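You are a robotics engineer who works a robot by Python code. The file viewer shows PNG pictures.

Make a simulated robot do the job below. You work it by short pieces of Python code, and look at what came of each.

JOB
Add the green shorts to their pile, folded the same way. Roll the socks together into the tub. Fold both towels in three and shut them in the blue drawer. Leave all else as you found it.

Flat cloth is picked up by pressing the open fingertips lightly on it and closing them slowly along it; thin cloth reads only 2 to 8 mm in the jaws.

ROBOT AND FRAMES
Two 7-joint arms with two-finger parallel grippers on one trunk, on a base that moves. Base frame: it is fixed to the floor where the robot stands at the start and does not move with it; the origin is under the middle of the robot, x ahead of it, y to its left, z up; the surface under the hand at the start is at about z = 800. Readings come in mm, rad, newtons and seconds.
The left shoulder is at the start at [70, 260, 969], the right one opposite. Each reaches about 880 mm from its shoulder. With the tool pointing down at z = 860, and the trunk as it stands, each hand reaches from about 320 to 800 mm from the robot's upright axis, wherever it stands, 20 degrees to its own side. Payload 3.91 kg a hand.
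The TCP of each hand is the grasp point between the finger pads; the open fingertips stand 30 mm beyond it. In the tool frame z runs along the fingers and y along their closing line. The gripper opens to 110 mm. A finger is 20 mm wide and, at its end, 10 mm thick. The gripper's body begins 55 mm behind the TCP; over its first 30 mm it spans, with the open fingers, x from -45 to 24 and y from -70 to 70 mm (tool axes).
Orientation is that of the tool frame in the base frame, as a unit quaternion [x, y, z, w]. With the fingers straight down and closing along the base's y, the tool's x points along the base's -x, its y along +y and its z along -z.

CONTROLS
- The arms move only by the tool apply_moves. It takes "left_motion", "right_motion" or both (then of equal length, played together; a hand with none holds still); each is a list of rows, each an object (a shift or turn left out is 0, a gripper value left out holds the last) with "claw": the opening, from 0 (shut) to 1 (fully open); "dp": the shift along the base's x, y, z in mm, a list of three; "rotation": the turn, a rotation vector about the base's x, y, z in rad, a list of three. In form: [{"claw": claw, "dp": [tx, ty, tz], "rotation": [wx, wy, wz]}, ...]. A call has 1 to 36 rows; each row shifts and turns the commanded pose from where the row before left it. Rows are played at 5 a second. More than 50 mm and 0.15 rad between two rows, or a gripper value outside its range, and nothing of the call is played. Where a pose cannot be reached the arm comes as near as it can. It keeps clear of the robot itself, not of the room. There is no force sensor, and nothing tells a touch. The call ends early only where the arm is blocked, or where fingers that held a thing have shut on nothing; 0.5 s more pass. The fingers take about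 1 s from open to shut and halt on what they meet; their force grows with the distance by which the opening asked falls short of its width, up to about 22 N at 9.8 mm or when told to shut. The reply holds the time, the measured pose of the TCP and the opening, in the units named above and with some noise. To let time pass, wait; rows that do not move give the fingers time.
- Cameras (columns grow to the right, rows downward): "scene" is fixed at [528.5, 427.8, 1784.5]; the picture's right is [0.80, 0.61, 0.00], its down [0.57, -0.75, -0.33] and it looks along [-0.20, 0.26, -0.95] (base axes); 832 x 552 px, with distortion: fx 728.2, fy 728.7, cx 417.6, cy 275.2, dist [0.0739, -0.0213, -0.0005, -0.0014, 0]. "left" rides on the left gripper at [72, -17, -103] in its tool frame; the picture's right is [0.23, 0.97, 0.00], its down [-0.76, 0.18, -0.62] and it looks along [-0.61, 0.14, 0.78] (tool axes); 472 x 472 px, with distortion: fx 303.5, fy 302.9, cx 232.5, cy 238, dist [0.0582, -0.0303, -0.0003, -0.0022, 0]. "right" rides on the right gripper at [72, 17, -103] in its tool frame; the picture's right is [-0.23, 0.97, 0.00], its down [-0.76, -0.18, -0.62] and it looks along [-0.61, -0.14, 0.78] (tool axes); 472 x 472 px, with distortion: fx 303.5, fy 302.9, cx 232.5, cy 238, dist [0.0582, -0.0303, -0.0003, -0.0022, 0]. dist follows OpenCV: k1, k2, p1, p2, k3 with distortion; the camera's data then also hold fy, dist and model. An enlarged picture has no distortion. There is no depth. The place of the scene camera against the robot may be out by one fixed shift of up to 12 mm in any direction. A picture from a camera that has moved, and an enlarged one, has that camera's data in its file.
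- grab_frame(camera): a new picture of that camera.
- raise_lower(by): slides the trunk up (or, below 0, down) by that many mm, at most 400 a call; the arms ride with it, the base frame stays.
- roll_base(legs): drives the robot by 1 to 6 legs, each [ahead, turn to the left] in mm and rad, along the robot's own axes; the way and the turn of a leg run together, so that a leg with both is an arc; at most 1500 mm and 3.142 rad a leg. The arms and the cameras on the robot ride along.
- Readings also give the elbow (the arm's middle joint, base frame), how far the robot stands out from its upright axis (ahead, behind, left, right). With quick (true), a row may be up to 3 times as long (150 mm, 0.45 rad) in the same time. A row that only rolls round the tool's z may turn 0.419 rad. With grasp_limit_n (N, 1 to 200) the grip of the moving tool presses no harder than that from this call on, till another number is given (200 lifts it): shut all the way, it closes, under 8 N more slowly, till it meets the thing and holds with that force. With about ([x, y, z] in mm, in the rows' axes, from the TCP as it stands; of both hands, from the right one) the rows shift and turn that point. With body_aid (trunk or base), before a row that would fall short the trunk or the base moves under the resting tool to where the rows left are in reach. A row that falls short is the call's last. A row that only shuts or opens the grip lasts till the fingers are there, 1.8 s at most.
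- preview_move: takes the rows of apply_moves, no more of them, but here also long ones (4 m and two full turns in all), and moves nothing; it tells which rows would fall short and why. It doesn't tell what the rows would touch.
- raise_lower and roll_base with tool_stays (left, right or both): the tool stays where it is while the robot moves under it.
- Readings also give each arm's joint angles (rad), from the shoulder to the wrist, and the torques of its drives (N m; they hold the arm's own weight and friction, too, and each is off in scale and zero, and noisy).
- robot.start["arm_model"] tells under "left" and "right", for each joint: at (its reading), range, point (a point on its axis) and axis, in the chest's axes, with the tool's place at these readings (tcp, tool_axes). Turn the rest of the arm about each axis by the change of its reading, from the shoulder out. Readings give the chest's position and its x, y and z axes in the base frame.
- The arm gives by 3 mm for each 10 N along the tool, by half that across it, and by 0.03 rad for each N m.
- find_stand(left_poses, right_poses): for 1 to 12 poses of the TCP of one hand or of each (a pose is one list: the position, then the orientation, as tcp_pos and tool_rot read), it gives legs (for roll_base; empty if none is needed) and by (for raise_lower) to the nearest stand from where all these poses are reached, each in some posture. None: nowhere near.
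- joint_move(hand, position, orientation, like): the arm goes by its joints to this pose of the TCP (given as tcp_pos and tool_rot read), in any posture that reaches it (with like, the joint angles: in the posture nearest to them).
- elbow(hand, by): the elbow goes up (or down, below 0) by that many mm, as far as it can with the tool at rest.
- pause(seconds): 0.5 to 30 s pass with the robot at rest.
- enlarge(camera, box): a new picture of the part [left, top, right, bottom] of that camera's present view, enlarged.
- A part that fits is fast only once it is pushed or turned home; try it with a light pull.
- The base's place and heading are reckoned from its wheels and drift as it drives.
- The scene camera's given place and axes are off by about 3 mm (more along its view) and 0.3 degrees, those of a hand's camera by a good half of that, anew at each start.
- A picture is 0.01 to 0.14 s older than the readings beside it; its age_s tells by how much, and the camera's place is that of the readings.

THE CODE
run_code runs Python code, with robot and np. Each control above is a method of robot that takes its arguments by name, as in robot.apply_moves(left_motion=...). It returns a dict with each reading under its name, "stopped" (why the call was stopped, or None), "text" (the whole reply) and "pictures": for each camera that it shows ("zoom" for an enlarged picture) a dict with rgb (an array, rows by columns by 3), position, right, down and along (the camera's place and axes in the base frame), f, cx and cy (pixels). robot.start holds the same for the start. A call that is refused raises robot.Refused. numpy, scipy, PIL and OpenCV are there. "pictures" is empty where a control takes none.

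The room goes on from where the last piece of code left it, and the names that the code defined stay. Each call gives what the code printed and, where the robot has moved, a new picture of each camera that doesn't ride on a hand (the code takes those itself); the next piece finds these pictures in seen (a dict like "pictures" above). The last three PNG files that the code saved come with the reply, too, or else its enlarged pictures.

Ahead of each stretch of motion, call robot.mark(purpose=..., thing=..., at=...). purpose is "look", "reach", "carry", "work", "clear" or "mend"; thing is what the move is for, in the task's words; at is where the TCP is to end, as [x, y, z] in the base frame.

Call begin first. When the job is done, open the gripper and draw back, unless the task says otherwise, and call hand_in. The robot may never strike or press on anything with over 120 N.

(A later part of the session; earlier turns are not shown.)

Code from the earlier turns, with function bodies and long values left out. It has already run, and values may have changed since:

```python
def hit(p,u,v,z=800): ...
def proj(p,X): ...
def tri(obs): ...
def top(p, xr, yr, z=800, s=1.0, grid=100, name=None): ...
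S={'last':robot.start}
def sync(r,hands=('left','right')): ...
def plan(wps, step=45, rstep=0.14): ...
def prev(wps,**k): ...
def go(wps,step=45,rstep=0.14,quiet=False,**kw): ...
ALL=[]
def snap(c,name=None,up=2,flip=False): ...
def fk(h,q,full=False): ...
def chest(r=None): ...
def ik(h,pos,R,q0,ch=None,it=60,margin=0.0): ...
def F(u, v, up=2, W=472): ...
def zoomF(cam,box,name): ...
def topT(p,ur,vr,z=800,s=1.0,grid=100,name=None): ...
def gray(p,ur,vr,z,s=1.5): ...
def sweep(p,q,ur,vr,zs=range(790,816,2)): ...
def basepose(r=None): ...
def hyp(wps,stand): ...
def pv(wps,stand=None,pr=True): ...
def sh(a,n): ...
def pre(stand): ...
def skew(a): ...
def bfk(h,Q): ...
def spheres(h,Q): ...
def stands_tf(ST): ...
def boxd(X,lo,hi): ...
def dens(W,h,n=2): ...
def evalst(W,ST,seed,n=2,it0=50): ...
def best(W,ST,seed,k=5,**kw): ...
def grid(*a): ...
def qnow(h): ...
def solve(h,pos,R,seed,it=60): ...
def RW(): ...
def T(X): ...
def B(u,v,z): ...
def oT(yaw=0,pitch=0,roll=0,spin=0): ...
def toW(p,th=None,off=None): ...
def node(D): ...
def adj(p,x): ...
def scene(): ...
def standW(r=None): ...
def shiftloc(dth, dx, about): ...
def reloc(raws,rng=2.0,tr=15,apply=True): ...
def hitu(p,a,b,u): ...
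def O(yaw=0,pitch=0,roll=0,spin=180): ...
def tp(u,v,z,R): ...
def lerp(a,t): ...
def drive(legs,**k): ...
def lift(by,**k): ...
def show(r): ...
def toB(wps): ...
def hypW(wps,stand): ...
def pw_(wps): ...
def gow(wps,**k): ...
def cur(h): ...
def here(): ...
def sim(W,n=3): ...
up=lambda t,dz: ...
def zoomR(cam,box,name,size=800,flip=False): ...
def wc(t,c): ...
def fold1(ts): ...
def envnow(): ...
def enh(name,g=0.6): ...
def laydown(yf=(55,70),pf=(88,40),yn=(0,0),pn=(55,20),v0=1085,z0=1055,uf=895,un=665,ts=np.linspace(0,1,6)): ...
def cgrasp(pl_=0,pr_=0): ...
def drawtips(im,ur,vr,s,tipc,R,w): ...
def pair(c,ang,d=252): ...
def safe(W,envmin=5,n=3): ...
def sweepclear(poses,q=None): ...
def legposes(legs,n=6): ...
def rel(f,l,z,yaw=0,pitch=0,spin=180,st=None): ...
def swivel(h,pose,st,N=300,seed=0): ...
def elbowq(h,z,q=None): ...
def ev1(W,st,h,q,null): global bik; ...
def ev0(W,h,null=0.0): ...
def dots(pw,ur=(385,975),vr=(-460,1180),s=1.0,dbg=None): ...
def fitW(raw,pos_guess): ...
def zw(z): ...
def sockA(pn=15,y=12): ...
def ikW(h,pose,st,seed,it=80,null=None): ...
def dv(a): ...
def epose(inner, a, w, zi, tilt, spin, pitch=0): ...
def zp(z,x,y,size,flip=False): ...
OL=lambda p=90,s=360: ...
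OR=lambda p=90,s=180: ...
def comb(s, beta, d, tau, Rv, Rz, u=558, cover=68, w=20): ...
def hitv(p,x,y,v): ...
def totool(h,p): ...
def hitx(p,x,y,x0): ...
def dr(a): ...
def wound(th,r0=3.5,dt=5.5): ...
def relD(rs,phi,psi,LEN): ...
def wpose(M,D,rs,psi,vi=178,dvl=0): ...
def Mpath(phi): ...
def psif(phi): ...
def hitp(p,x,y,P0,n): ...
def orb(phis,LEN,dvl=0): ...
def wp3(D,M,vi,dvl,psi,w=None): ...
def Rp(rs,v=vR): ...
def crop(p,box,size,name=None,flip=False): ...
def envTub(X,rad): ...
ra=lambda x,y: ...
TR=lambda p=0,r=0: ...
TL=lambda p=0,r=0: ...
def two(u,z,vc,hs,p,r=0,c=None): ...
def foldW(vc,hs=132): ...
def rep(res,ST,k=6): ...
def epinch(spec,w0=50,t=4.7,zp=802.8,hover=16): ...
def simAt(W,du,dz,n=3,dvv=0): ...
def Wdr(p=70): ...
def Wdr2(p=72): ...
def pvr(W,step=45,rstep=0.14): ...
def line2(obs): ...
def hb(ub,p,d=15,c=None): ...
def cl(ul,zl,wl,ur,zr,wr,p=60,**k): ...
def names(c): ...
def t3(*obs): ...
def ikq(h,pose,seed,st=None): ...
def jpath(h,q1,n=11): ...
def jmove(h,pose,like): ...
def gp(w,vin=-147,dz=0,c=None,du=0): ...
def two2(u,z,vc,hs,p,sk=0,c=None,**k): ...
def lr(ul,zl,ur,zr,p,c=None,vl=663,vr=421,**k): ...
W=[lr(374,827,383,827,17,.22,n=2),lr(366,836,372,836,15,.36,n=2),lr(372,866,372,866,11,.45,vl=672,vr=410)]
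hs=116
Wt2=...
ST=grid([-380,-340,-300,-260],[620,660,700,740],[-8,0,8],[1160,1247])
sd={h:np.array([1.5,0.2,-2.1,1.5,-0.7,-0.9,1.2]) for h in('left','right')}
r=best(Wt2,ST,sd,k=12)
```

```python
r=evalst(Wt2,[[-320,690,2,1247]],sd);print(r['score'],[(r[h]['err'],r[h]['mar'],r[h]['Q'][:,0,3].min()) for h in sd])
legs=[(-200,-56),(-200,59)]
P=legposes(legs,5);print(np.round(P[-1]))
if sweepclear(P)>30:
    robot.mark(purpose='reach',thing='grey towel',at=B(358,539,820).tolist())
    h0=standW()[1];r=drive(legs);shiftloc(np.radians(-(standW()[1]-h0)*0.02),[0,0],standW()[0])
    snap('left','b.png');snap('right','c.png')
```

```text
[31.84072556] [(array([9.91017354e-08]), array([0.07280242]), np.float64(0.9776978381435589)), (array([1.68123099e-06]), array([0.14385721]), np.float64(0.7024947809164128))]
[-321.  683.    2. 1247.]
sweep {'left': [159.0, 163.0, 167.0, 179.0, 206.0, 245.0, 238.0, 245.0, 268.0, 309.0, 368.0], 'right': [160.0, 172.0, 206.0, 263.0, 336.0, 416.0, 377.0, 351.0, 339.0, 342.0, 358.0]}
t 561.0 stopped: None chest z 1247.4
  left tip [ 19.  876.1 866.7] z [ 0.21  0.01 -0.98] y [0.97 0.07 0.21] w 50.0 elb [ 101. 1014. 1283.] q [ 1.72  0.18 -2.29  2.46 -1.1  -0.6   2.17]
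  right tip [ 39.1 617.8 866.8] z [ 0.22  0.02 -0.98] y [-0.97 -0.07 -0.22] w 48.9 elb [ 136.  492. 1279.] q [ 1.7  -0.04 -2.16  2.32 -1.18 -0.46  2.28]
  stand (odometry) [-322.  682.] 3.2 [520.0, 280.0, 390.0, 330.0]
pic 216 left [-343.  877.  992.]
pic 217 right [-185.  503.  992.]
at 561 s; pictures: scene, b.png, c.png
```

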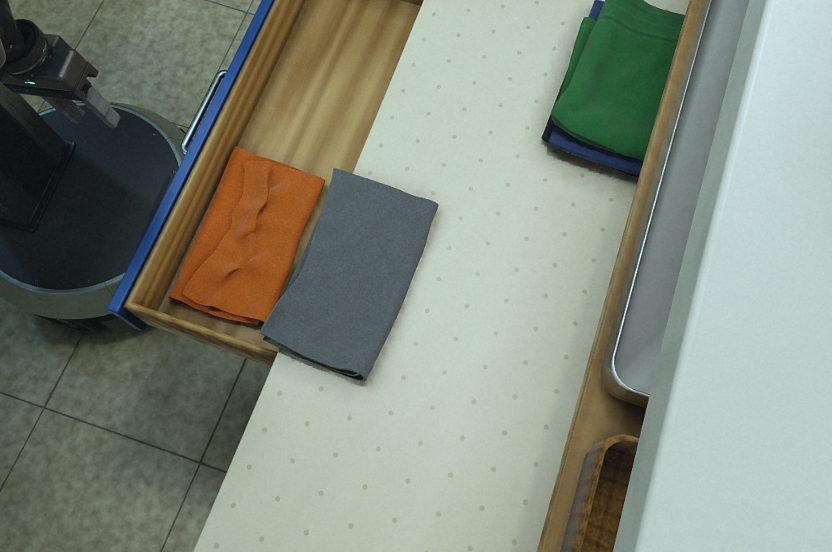

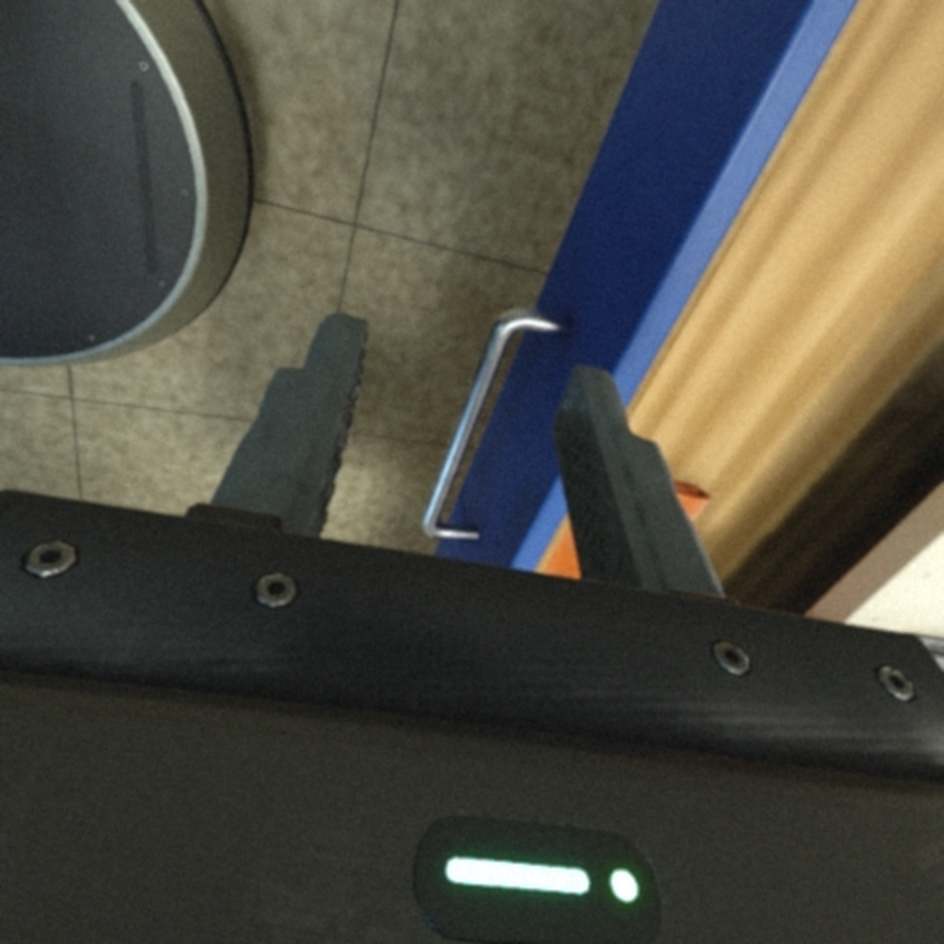

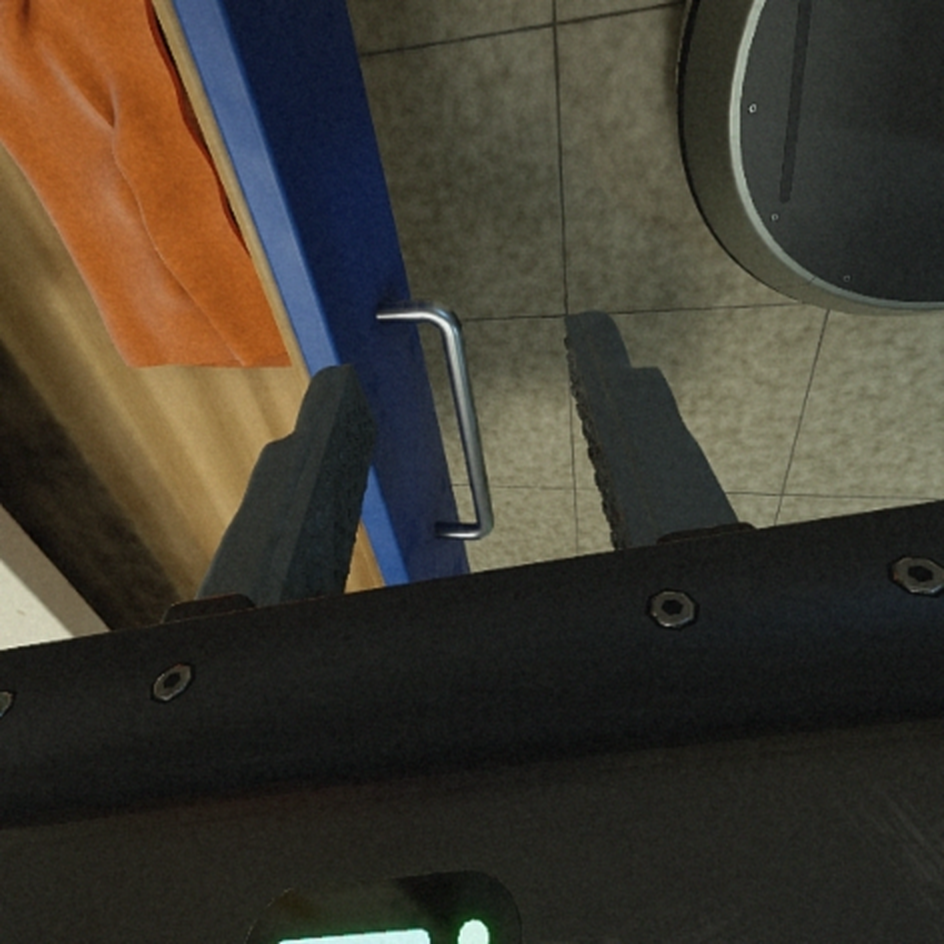

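```python
PL=toW(ALL[216]); PR=toW(ALL[217])
print('handle L end',tri([(PL,508/2,326/2),(PR,484/2,530/2)]),'R end',tri([(PL,431/2,528/2),(PR,446/2,320/2)]))
print('front top edge',[hit(p,x/2,y/2,768).round(1).tolist() for p,x,y in((PL,808,0),(PL,612,375),(PL,512,568),(PR,222,0),(PR,338,360),(PR,408,582))])
W=[dict(left=tp(200,740,875,TL(30))+(.5,),right=tp(200,495,875,TR(30))+(.5,)),dict(two(315,842,539,hs,56,0,.5))]
Wc=[two(350,820,539,hs,60)]+Wt2[1:]
sim(W+Wc)
if pw_(W+Wc) and pvr(W+Wc[:4]):
    gow(W,step=40)
    a=snap('left','b.png');b=snap('right','c.png')
```

```text
handle L end (array([ 92.0164814 , 825.57063729, 719.4765647 ]), [0.10140613142754627, 0.10140613142761731]) R end (array([ 91.70010716, 675.27512426, 717.29160586]), [0.8128826220820773, 0.8128826220820303])
front top edge [[129.5, 975.5, 768.0], [129.2, 833.0, 768.0], [129.3, 695.7, 768.0], [126.4, 539.4, 768.0], [128.4, 667.3, 768.0], [130.8, 824.2, 768.0]]
arms [101.0, 112.0, 116.0, 116.0, 116.0, 116.0, 116.0, 116.0, 116.0, 116.0, 116.0, 116.0]
left err [0.0, 0.0, 0.0, 0.0, 0.0, 0.0, 0.0, 0.0, 0.0, 0.0, 0.0, 0.0] env [373.0, 257.0, 171.0, 130.0, 94.0, 122.0, 204.0, 205.0, 140.0, 97.0, 124.0, 195.0] min [94.] q end [ 1.35  0.71 -1.82  1.78 -1.07 -0.45  0.95]
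right err [0.0, 0.0, 0.0, 0.0, 0.0, 0.0, 0.0, 0.0, 0.0, 0.0, 0.0, 0.0] env [357.0, 257.0, 171.0, 130.0, 94.0, 122.0, 204.0, 205.0, 140.0, 97.0, 124.0, 195.0] min [94.] q end [ 1.34 -0.15 -1.82  1.3  -1.28 -0.4   1.51]
None every row is in reach
16 rows: every row is in reach
t 563.6 stopped: None chest z 1239.4
  left tip [313.6 654.8 842.6] z [ 0.83  0.   -0.56] y [0.56 0.   0.83] w 55.9 elb [  92.  861. 1161.] q [ 1.4  -0.22 -2.12  1.3  -0.93 -1.    1.44]
  right tip [313.8 422.2 842.3] z [ 0.83 -0.   -0.56] y [-0.56 -0.   -0.83] w 55.0 elb [  60.  202. 1171.] q [ 1.4   0.76 -2.28  1.88  0.15 -1.08  0.4 ]
pic 218 left [-60. 742. 903.]
pic 219 right [ 60. 385. 902.]
at 564 s; pictures: scene, b.png, c.png
```

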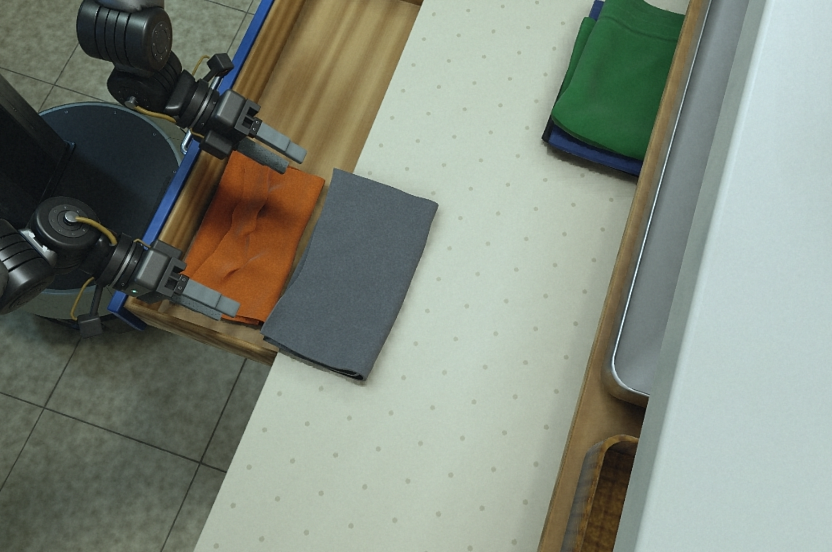

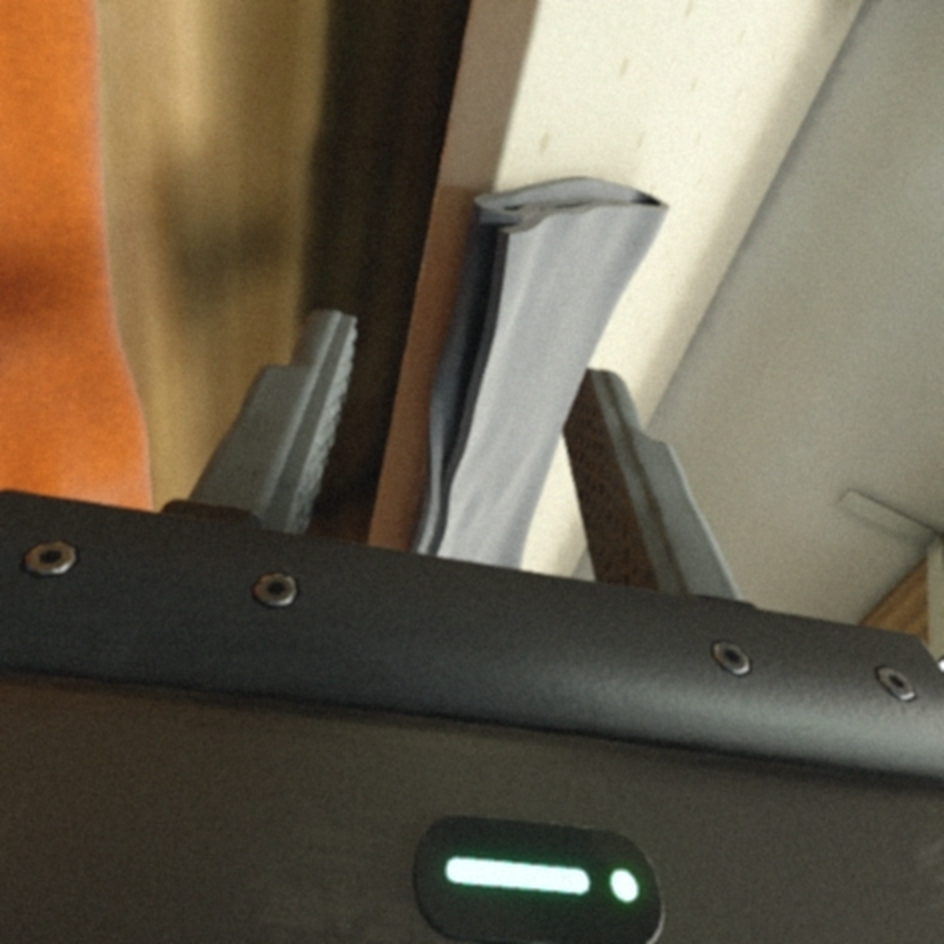

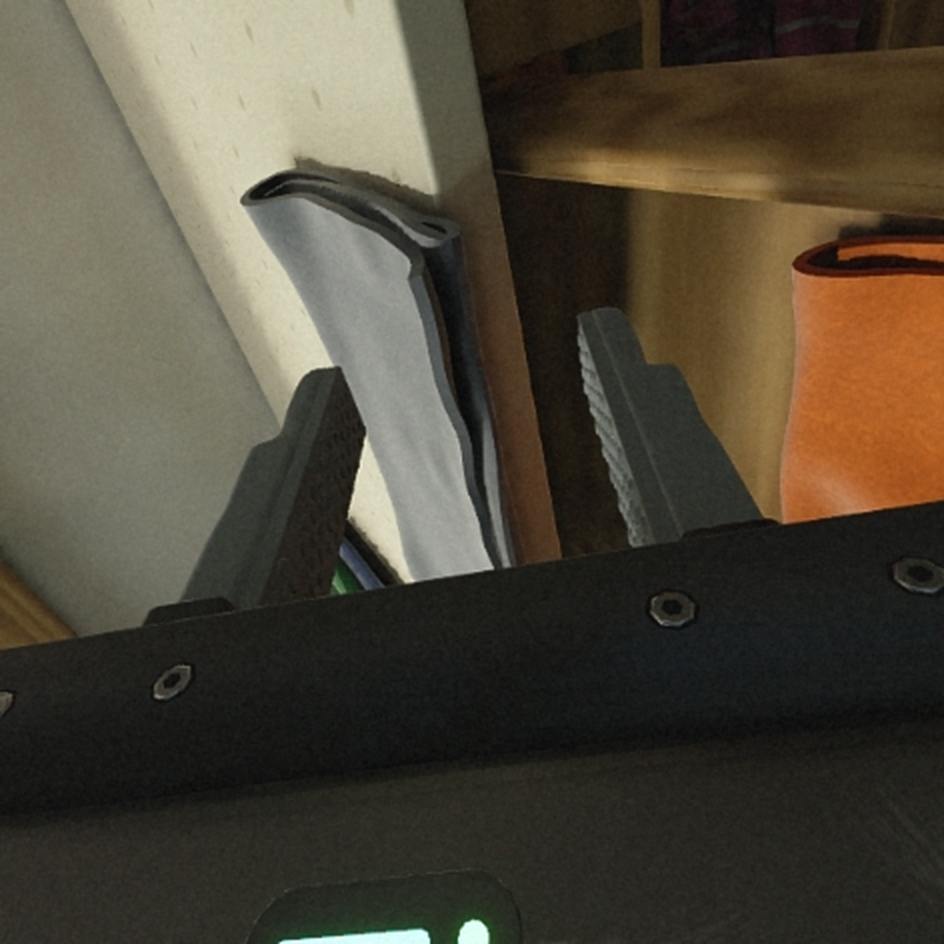

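```python
PL=toW(ALL[218]); PR=toW(ALL[219])
print('edge L',hit(PL,541/2,0,800).round(1),hit(PL,495/2,185/2,800).round(1),'R',hit(PR,396/2,0,800).round(1),hit(PR,438/2,195/2,800).round(1))
for zz in (802,806,810): print(zz,'L fold',hit(PL,476/2,203/2,zz).round(),'R fold',hit(PR,458/2,228/2,zz).round())
for zz in (814,818,822): print(zz,'L hem',hit(PL,503/2,230/2,zz).round(),'R hem',hit(PR,418/2,265/2,zz).round())
s=scene()
print('scene: L hem',hit(s,335,168.5,818).round(),'R hem',hit(s,262,329,818).round(),'R fold',hit(s,264,339,806).round())
print('hand tips by scene',hit(s,305,155,866).round(),hit(s,240,311,866).round())
z=zoomR('scene',[215,120,385,370],'a.png',900)
```

```text
edge L [384.8 727.9 800. ] [384.1 680.2 800. ] R [381.  349.2 800. ] [383.7 399.4 800. ]
802 L fold [371. 676. 802.] R fold [372. 408. 802.]
806 L fold [364. 678. 806.] R fold [365. 405. 806.]
810 L fold [357. 680. 810.] R fold [358. 403. 810.]
814 L hem [370. 673. 814.] R hem [383. 417. 814.]
818 L hem [362. 675. 818.] R hem [375. 414. 818.]
822 L hem [354. 677. 822.] R hem [366. 411. 822.]
scene: L hem [361. 674. 818.] R hem [356. 415. 818.] R fold [360. 405. 806.]
hand tips by scene [328. 659. 866.] [333. 419. 866.]
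at 564 s; pictures: a.png
```

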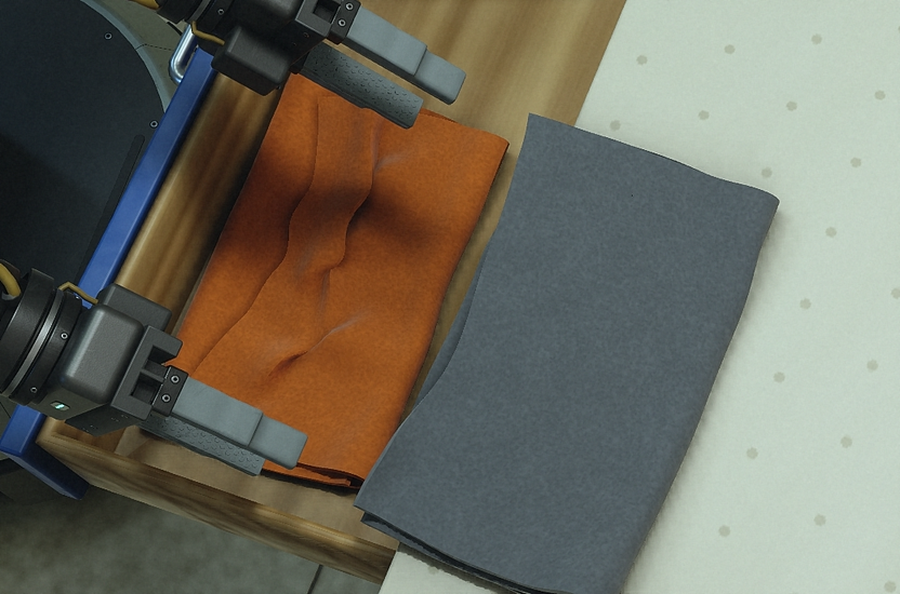

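```python
vl,vr=654,427
W=[cl(356,822,50,356,822,50),cl(391,804.5,50,390.5,804.5,50),cl(386.5,807.5,24,386,807.5,24,n=3),cl(388.5,811.5,0,388,811.5,0,n=2)]
if pvr(W,step=20):
    gow(W[:2],step=20); snap('right','a.png')
    if S['ok']: gow(W[2:],step=20)
    snap('left','b.png'); snap('right','c.png')
```

```text
10 rows: every row is in reach
t 565.3 stopped: None chest z 1239.7
  left tip [389.8 654.  804.1] z [ 0.87 -0.   -0.5 ] y [ 0.5  -0.    0.87] w 50.0 elb [  75.  857. 1106.] q [ 1.24 -0.22 -2.14  0.91 -0.42 -0.9   0.9 ]
  right tip [389.9 427.2 804.2] z [ 0.87 -0.   -0.5 ] y [-0.5   0.   -0.87] w 48.9 elb [  69.  237. 1121.] q [ 1.24  0.65 -2.14  1.51  0.21 -0.89  0.32]
pic 220 right [127. 413. 856.]
t 567.0 stopped: None chest z 1239.7
  left tip [387.9 653.8 811.2] z [ 0.87 -0.   -0.5 ] y [ 0.5  -0.    0.87] w 13.2 elb [  77.  861. 1111.] q [ 1.25 -0.21 -2.12  0.95 -0.44 -0.92  0.9 ]
  right tip [387.9 426.9 811.7] z [ 0.87 -0.   -0.5 ] y [-0.5   0.   -0.87] w 8.2 elb [  69.  232. 1126.] q [ 1.25  0.66 -2.13  1.54  0.2  -0.9   0.32]
pic 221 left [  7. 764. 864.]
pic 222 right [126. 412. 863.]
at 567 s; pictures: scene, a.png, b.png, c.png
```

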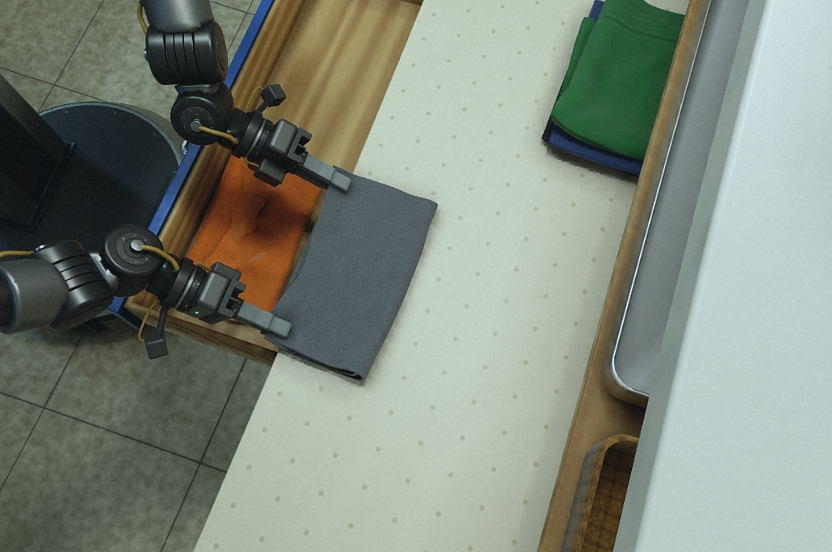

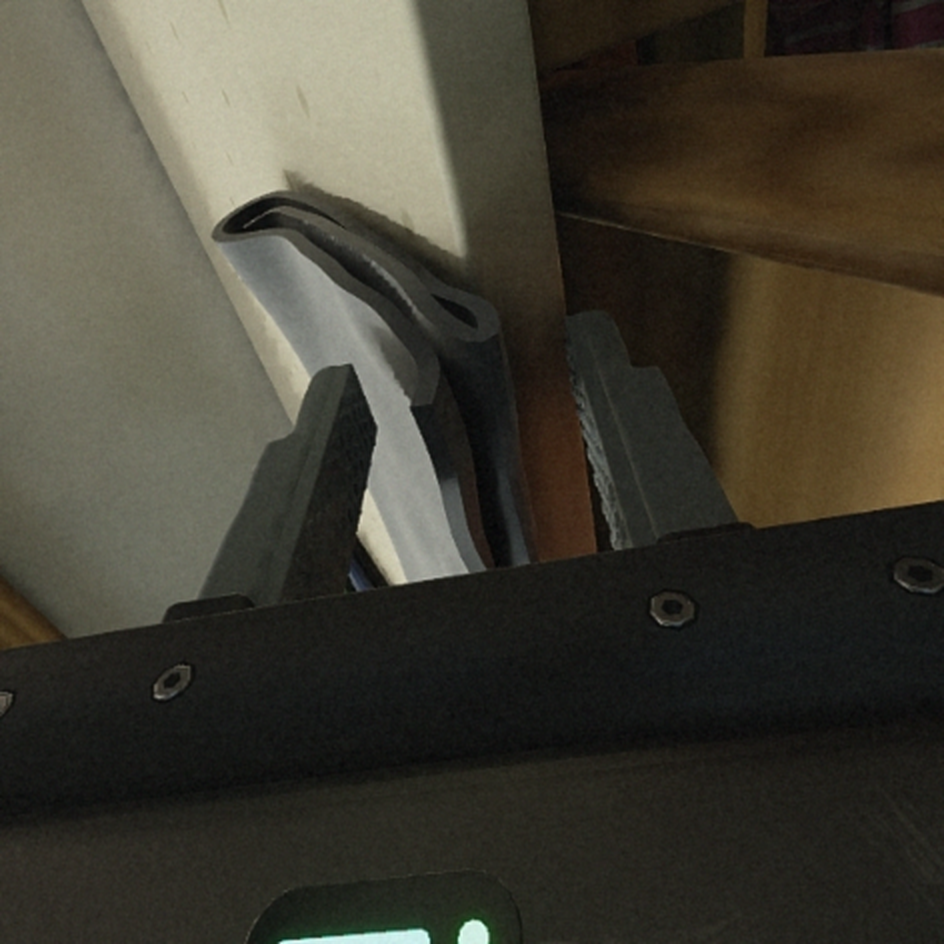

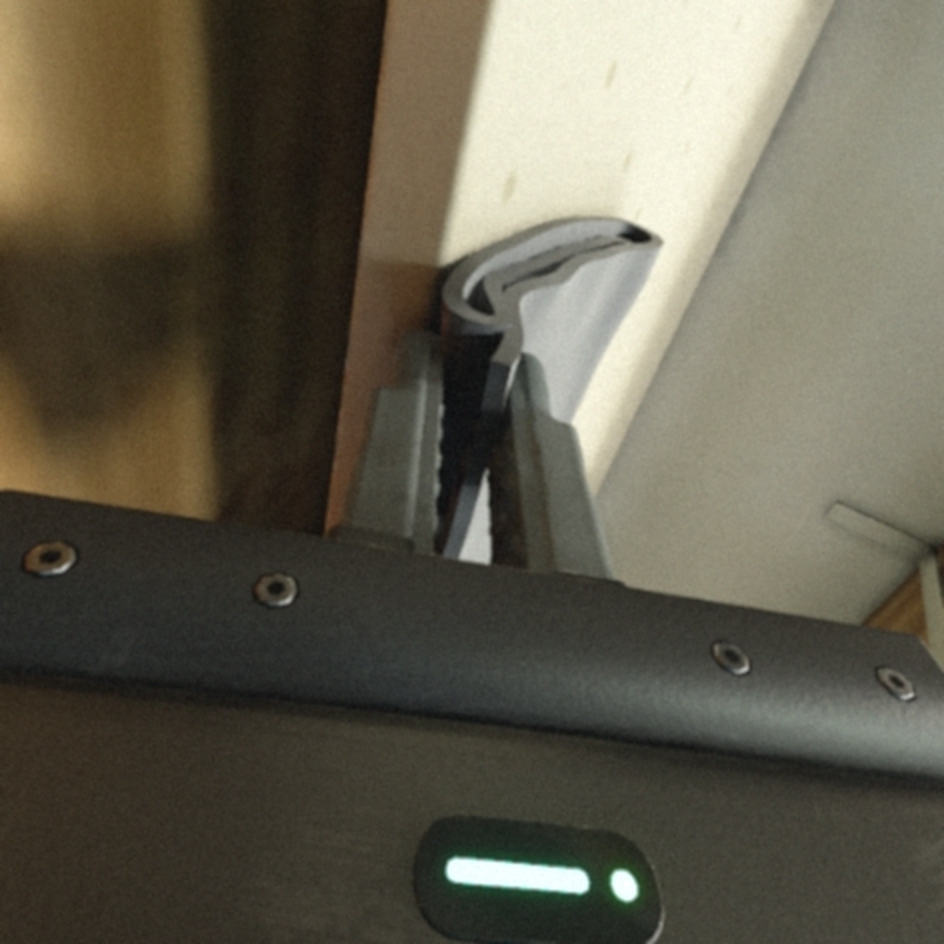

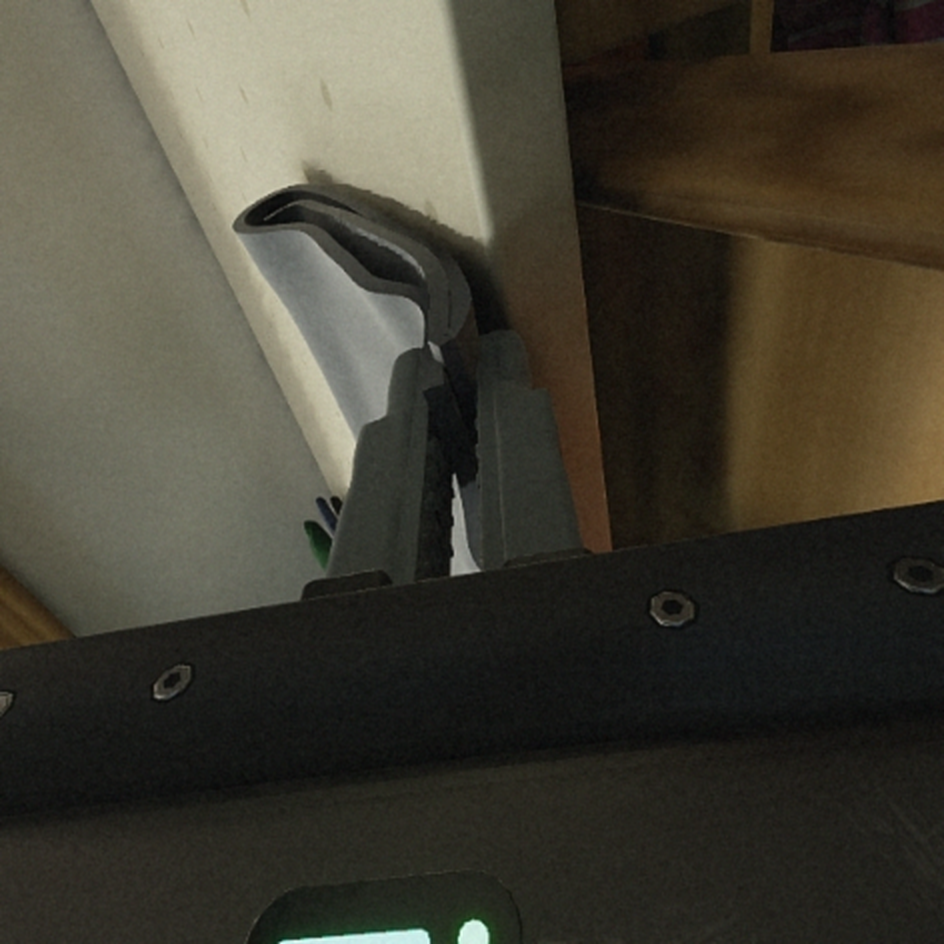

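```python
hs=113.5;v0=540.5;v1=884
W=[two(394,860,v0,hs,50),two(385,935,v0+35,hs,36),two(338,915,760,hs,26),two(328,880,v1-10,hs,21),two(326,832,v1,hs,18)]
W2=[two(320,803,v1,hs,17),two(272,750,v1,hs,14),two(230,708,v1,hs,12)]
sim(W+W2)
if pvr(W+W2,step=30):
    robot.mark(purpose='carry',thing='grey towel',at=B(*W2[-1]['left'][0]).tolist())
    gow(W,step=30)
    snap('left','b.png'); snap('right','c.png')
```

```text
arms [111.0, 111.0, 111.0, 111.0, 111.0, 111.0, 111.0, 111.0, 111.0]
left err [0.0, 0.0, 0.0, 0.0, 0.0, 0.0, 0.0, 0.0, 0.0] env [91.0, 119.0, 201.0, 213.0, 184.0, 137.0, 112.0, 99.0, 121.0] min [91.] q end [ 1.23  0.59 -1.87  1.39 -0.87 -0.33  0.7 ]
right err [0.0, 0.0, 0.0, 0.0, 0.0, 0.0, 0.0, 0.0, 0.0] env [92.0, 119.0, 201.0, 213.0, 184.0, 137.0, 112.0, 99.0, 121.0] min [92.] q end [ 1.15 -0.27 -1.79  0.73 -1.09 -0.38  1.04]
24 rows: every row is in reach
t 571.3 stopped: None chest z 1240.3
  left tip [324.6 998.1 831.6] z [ 0.31  0.   -0.95] y [ 0.95 -0.    0.31] w 13.2 elb [  49. 1136. 1163.] q [ 1.34  0.55 -1.59  1.26 -1.11 -0.33  0.58]
  right tip [325.4 771.1 832.2] z [ 0.31  0.   -0.95] y [-0.95  0.   -0.31] w 8.0 elb [ 100.  588. 1173.] q [ 1.4  -0.3  -1.83  0.63 -1.15 -0.2   1.02]
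pic 223 left [-101. 1091.  953.]
pic 224 right [ 19. 738. 953.]
at 573 s; pictures: scene, b.png, c.png
```

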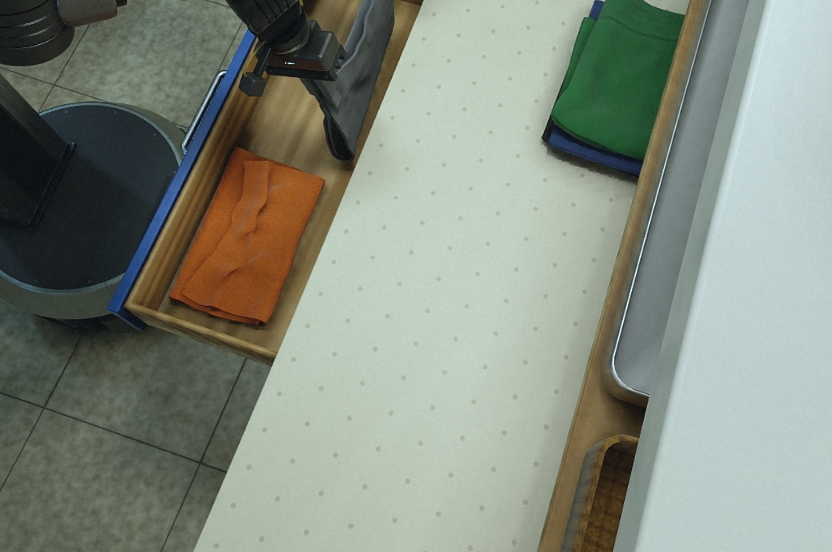

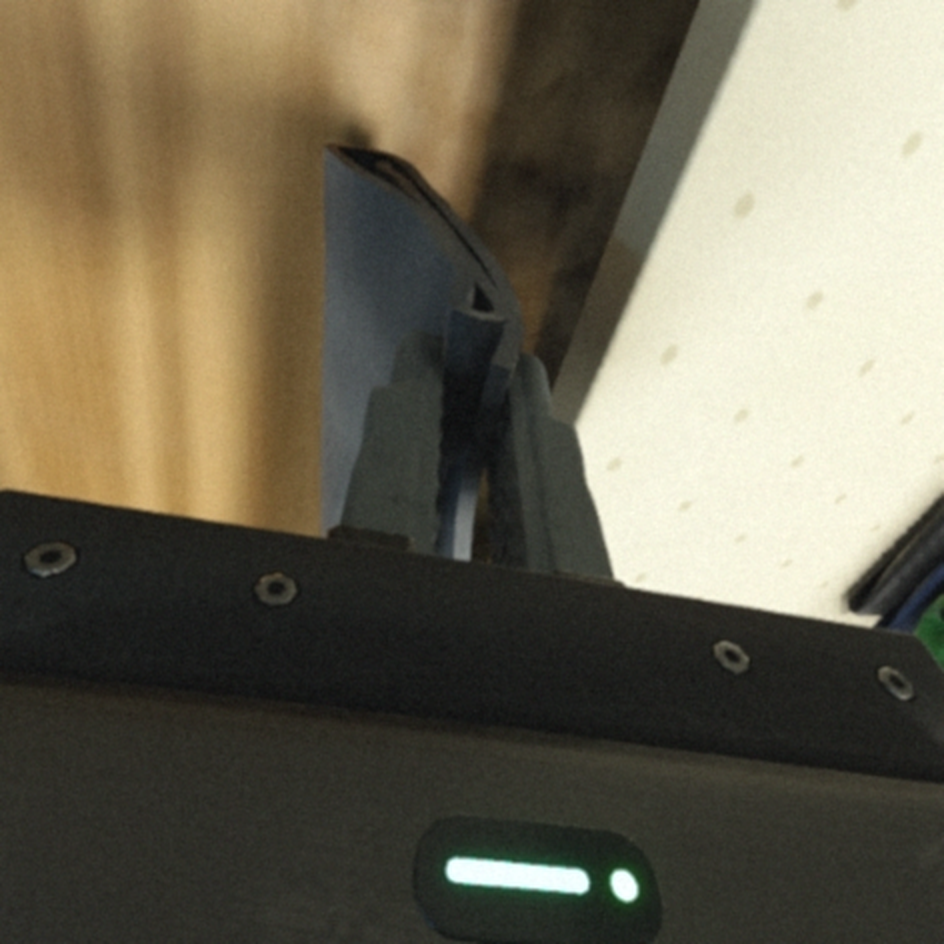

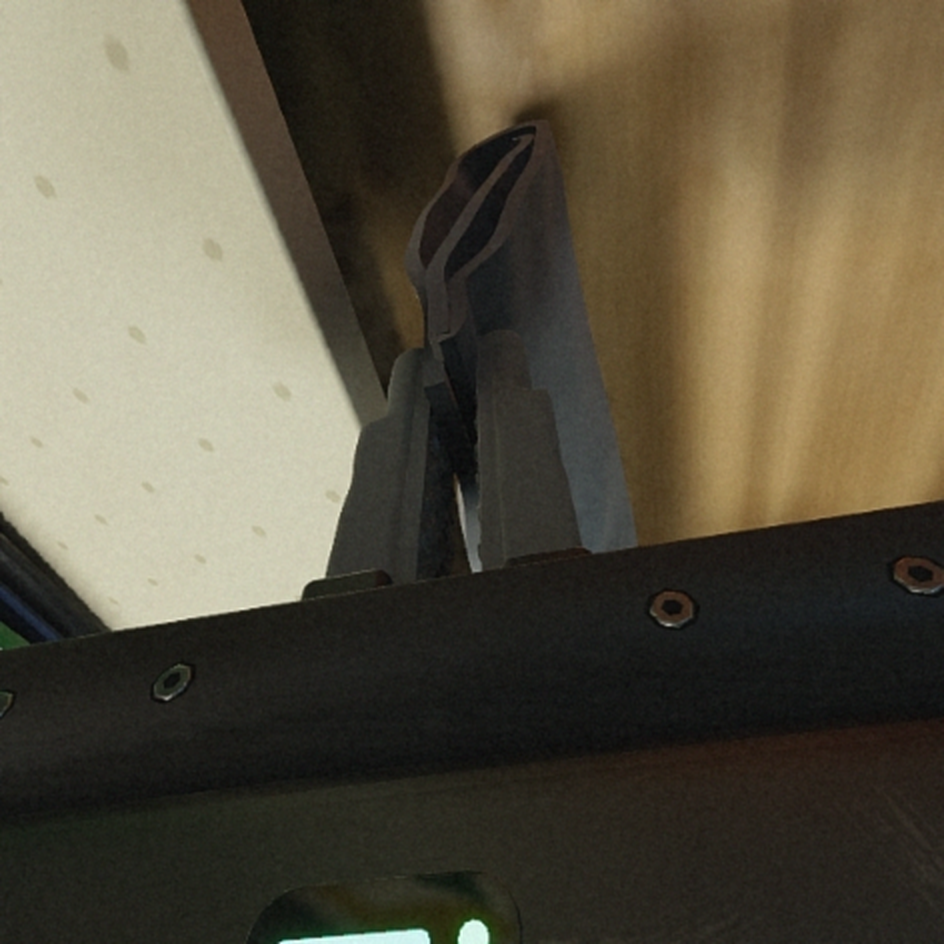

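```python
PL=toW(ALL[223]); PR=toW(ALL[224]); s=scene()
for v in (1012,1020): print('L',hitv(PL,332/2,147/2,v).round())
for v in (740,748): print('R',hitv(PR,538/2,122/2,v).round())
print(tri([(PR,538/2,122/2),(s,343,160)]))
print('shadow',hit(PL,360/2,135/2,676).round(),hit(PR,545/2,108/2,676).round())
print('left wall (scene)',hit(s,412,3,676).round(), 'table edge',hit(PL,755/2,0,800).round(),hit(PR,188/2,0,800).round())
```

```text
L [ 313. 1012.  693.]
L [ 307. 1020.  729.]
R [328. 740. 721.]
R [339. 748. 676.]
(array([333.53999814, 744.75390853, 700.18448035]), [1.1965589676168007, 1.1965589676167185])
shadow [ 327. 1014.  676.] [336. 744. 676.]
left wall (scene) [ 333. 1096.  676.] table edge [ 389. 1082.  800.] [385. 688. 800.]
at 573 s; pictures: none, as the robot has not moved
```

```python
W2=[two2(345,818,v1,hs,19,4),two2(326,792,v1,hs,18,3),two2(278,748,v1,hs,15,2),two2(231,707,v1,hs,12,1)]
if pvr(W2,step=20):
    gow(W2,step=20)
    snap('left','b.png'); snap('right','c.png')
```

```text
12 rows: every row is in reach
t 575.6 stopped: None chest z 1239.4
  left tip [230.8 998.2 706. ] z [ 0.21 -0.   -0.98] y [ 0.98 -0.    0.21] w 13.2 elb [  16. 1150. 1094.] q [ 1.13  0.59 -1.66  1.35 -0.96 -0.4   0.59]
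  right tip [229.8 770.2 706.7] z [ 0.21 -0.   -0.98] y [-0.98  0.   -0.21] w 8.0 elb [  80.  573. 1091.] q [ 1.17 -0.26 -1.84  0.76 -1.08 -0.35  1.09]
pic 225 left [-177. 1065.  833.]
pic 226 right [-60. 712. 833.]
at 576 s; pictures: scene, b.png, c.png
```

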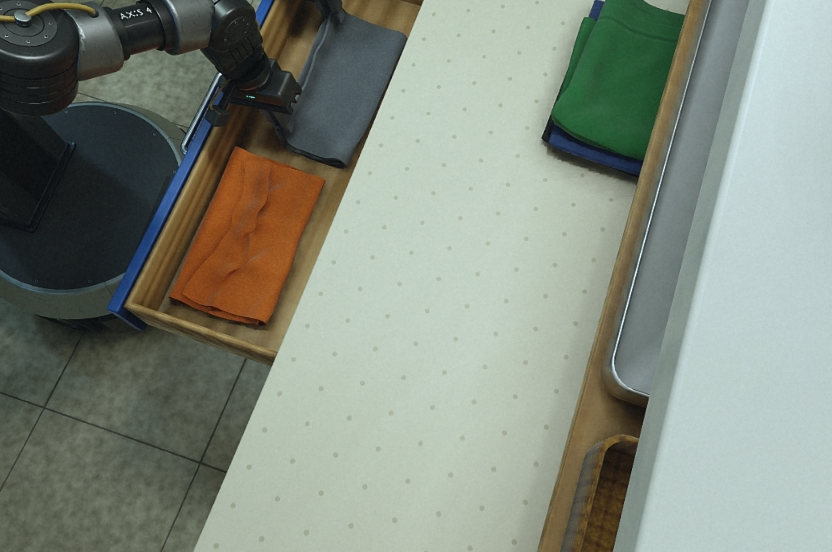

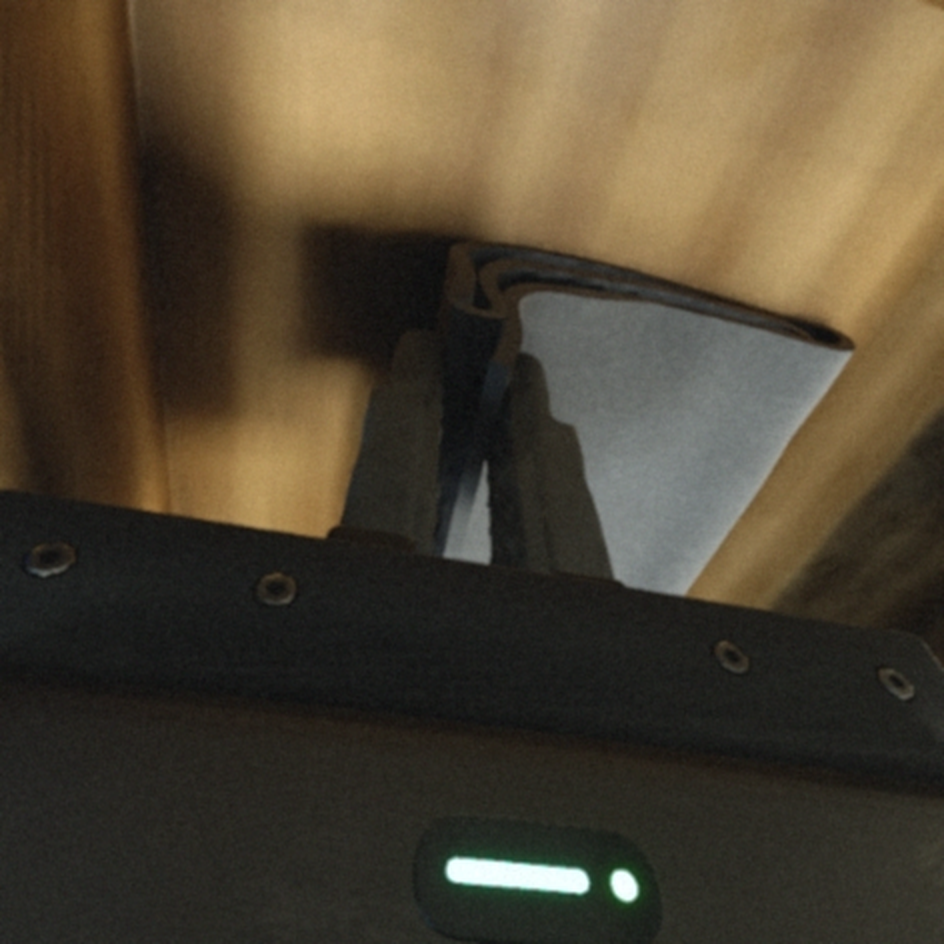

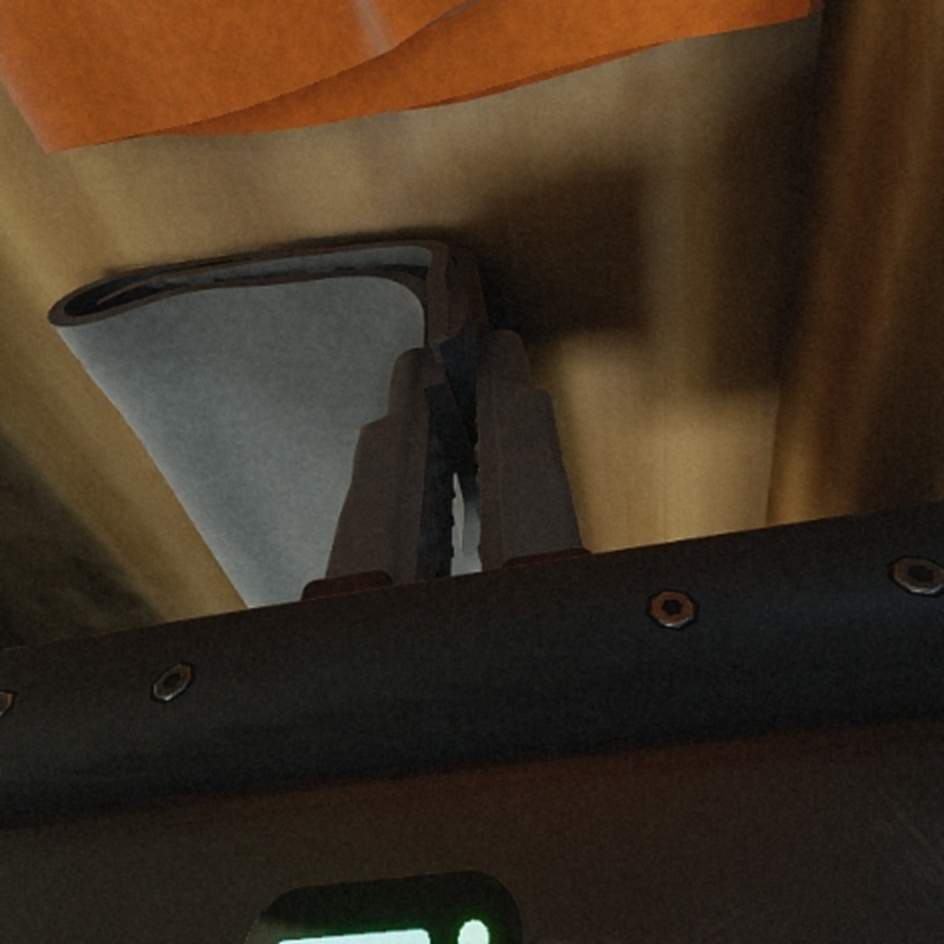

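```python
W=[dict(two(215,714,v1,hs,12,0,.42),n=4),dict(two(206,732,v1,hs,12,0,.42),n=2),two(200,805,v1,hs+4,14,0,.42)]
if pvr(W,step=25):
    robot.mark(purpose='clear',thing='grey towel',at=B(*W[-1]['left'][0]).tolist())
    gow(W,step=25)
    snap('left','b.png'); snap('right','c.png'); s=scene(); top(s,(100,420),(380,1100),690,1.4,grid=50,name='a.png')
```

```text
9 rows: every row is in reach
t 578.0 stopped: None chest z 1240.3
  left tip [ 199.3 1001.8  805. ] z [ 0.24 -0.   -0.97] y [0.97 0.   0.24] w 46.6 elb [1.000e+00 1.194e+03 1.145e+03] q [ 1.25  0.74 -1.59  1.73 -1.2  -0.46  0.85]
  right tip [198.8 766.1 805.2] z [ 0.24 -0.   -0.97] y [-0.97  0.   -0.24] w 46.6 elb [ 114.  541. 1152.] q [ 1.35 -0.16 -1.78  1.25 -1.32 -0.4   1.47]
pic 227 left [-212. 1057.  930.]
pic 228 right [-92. 696. 930.]
at 578 s; pictures: scene, b.png, c.png, a.png
```

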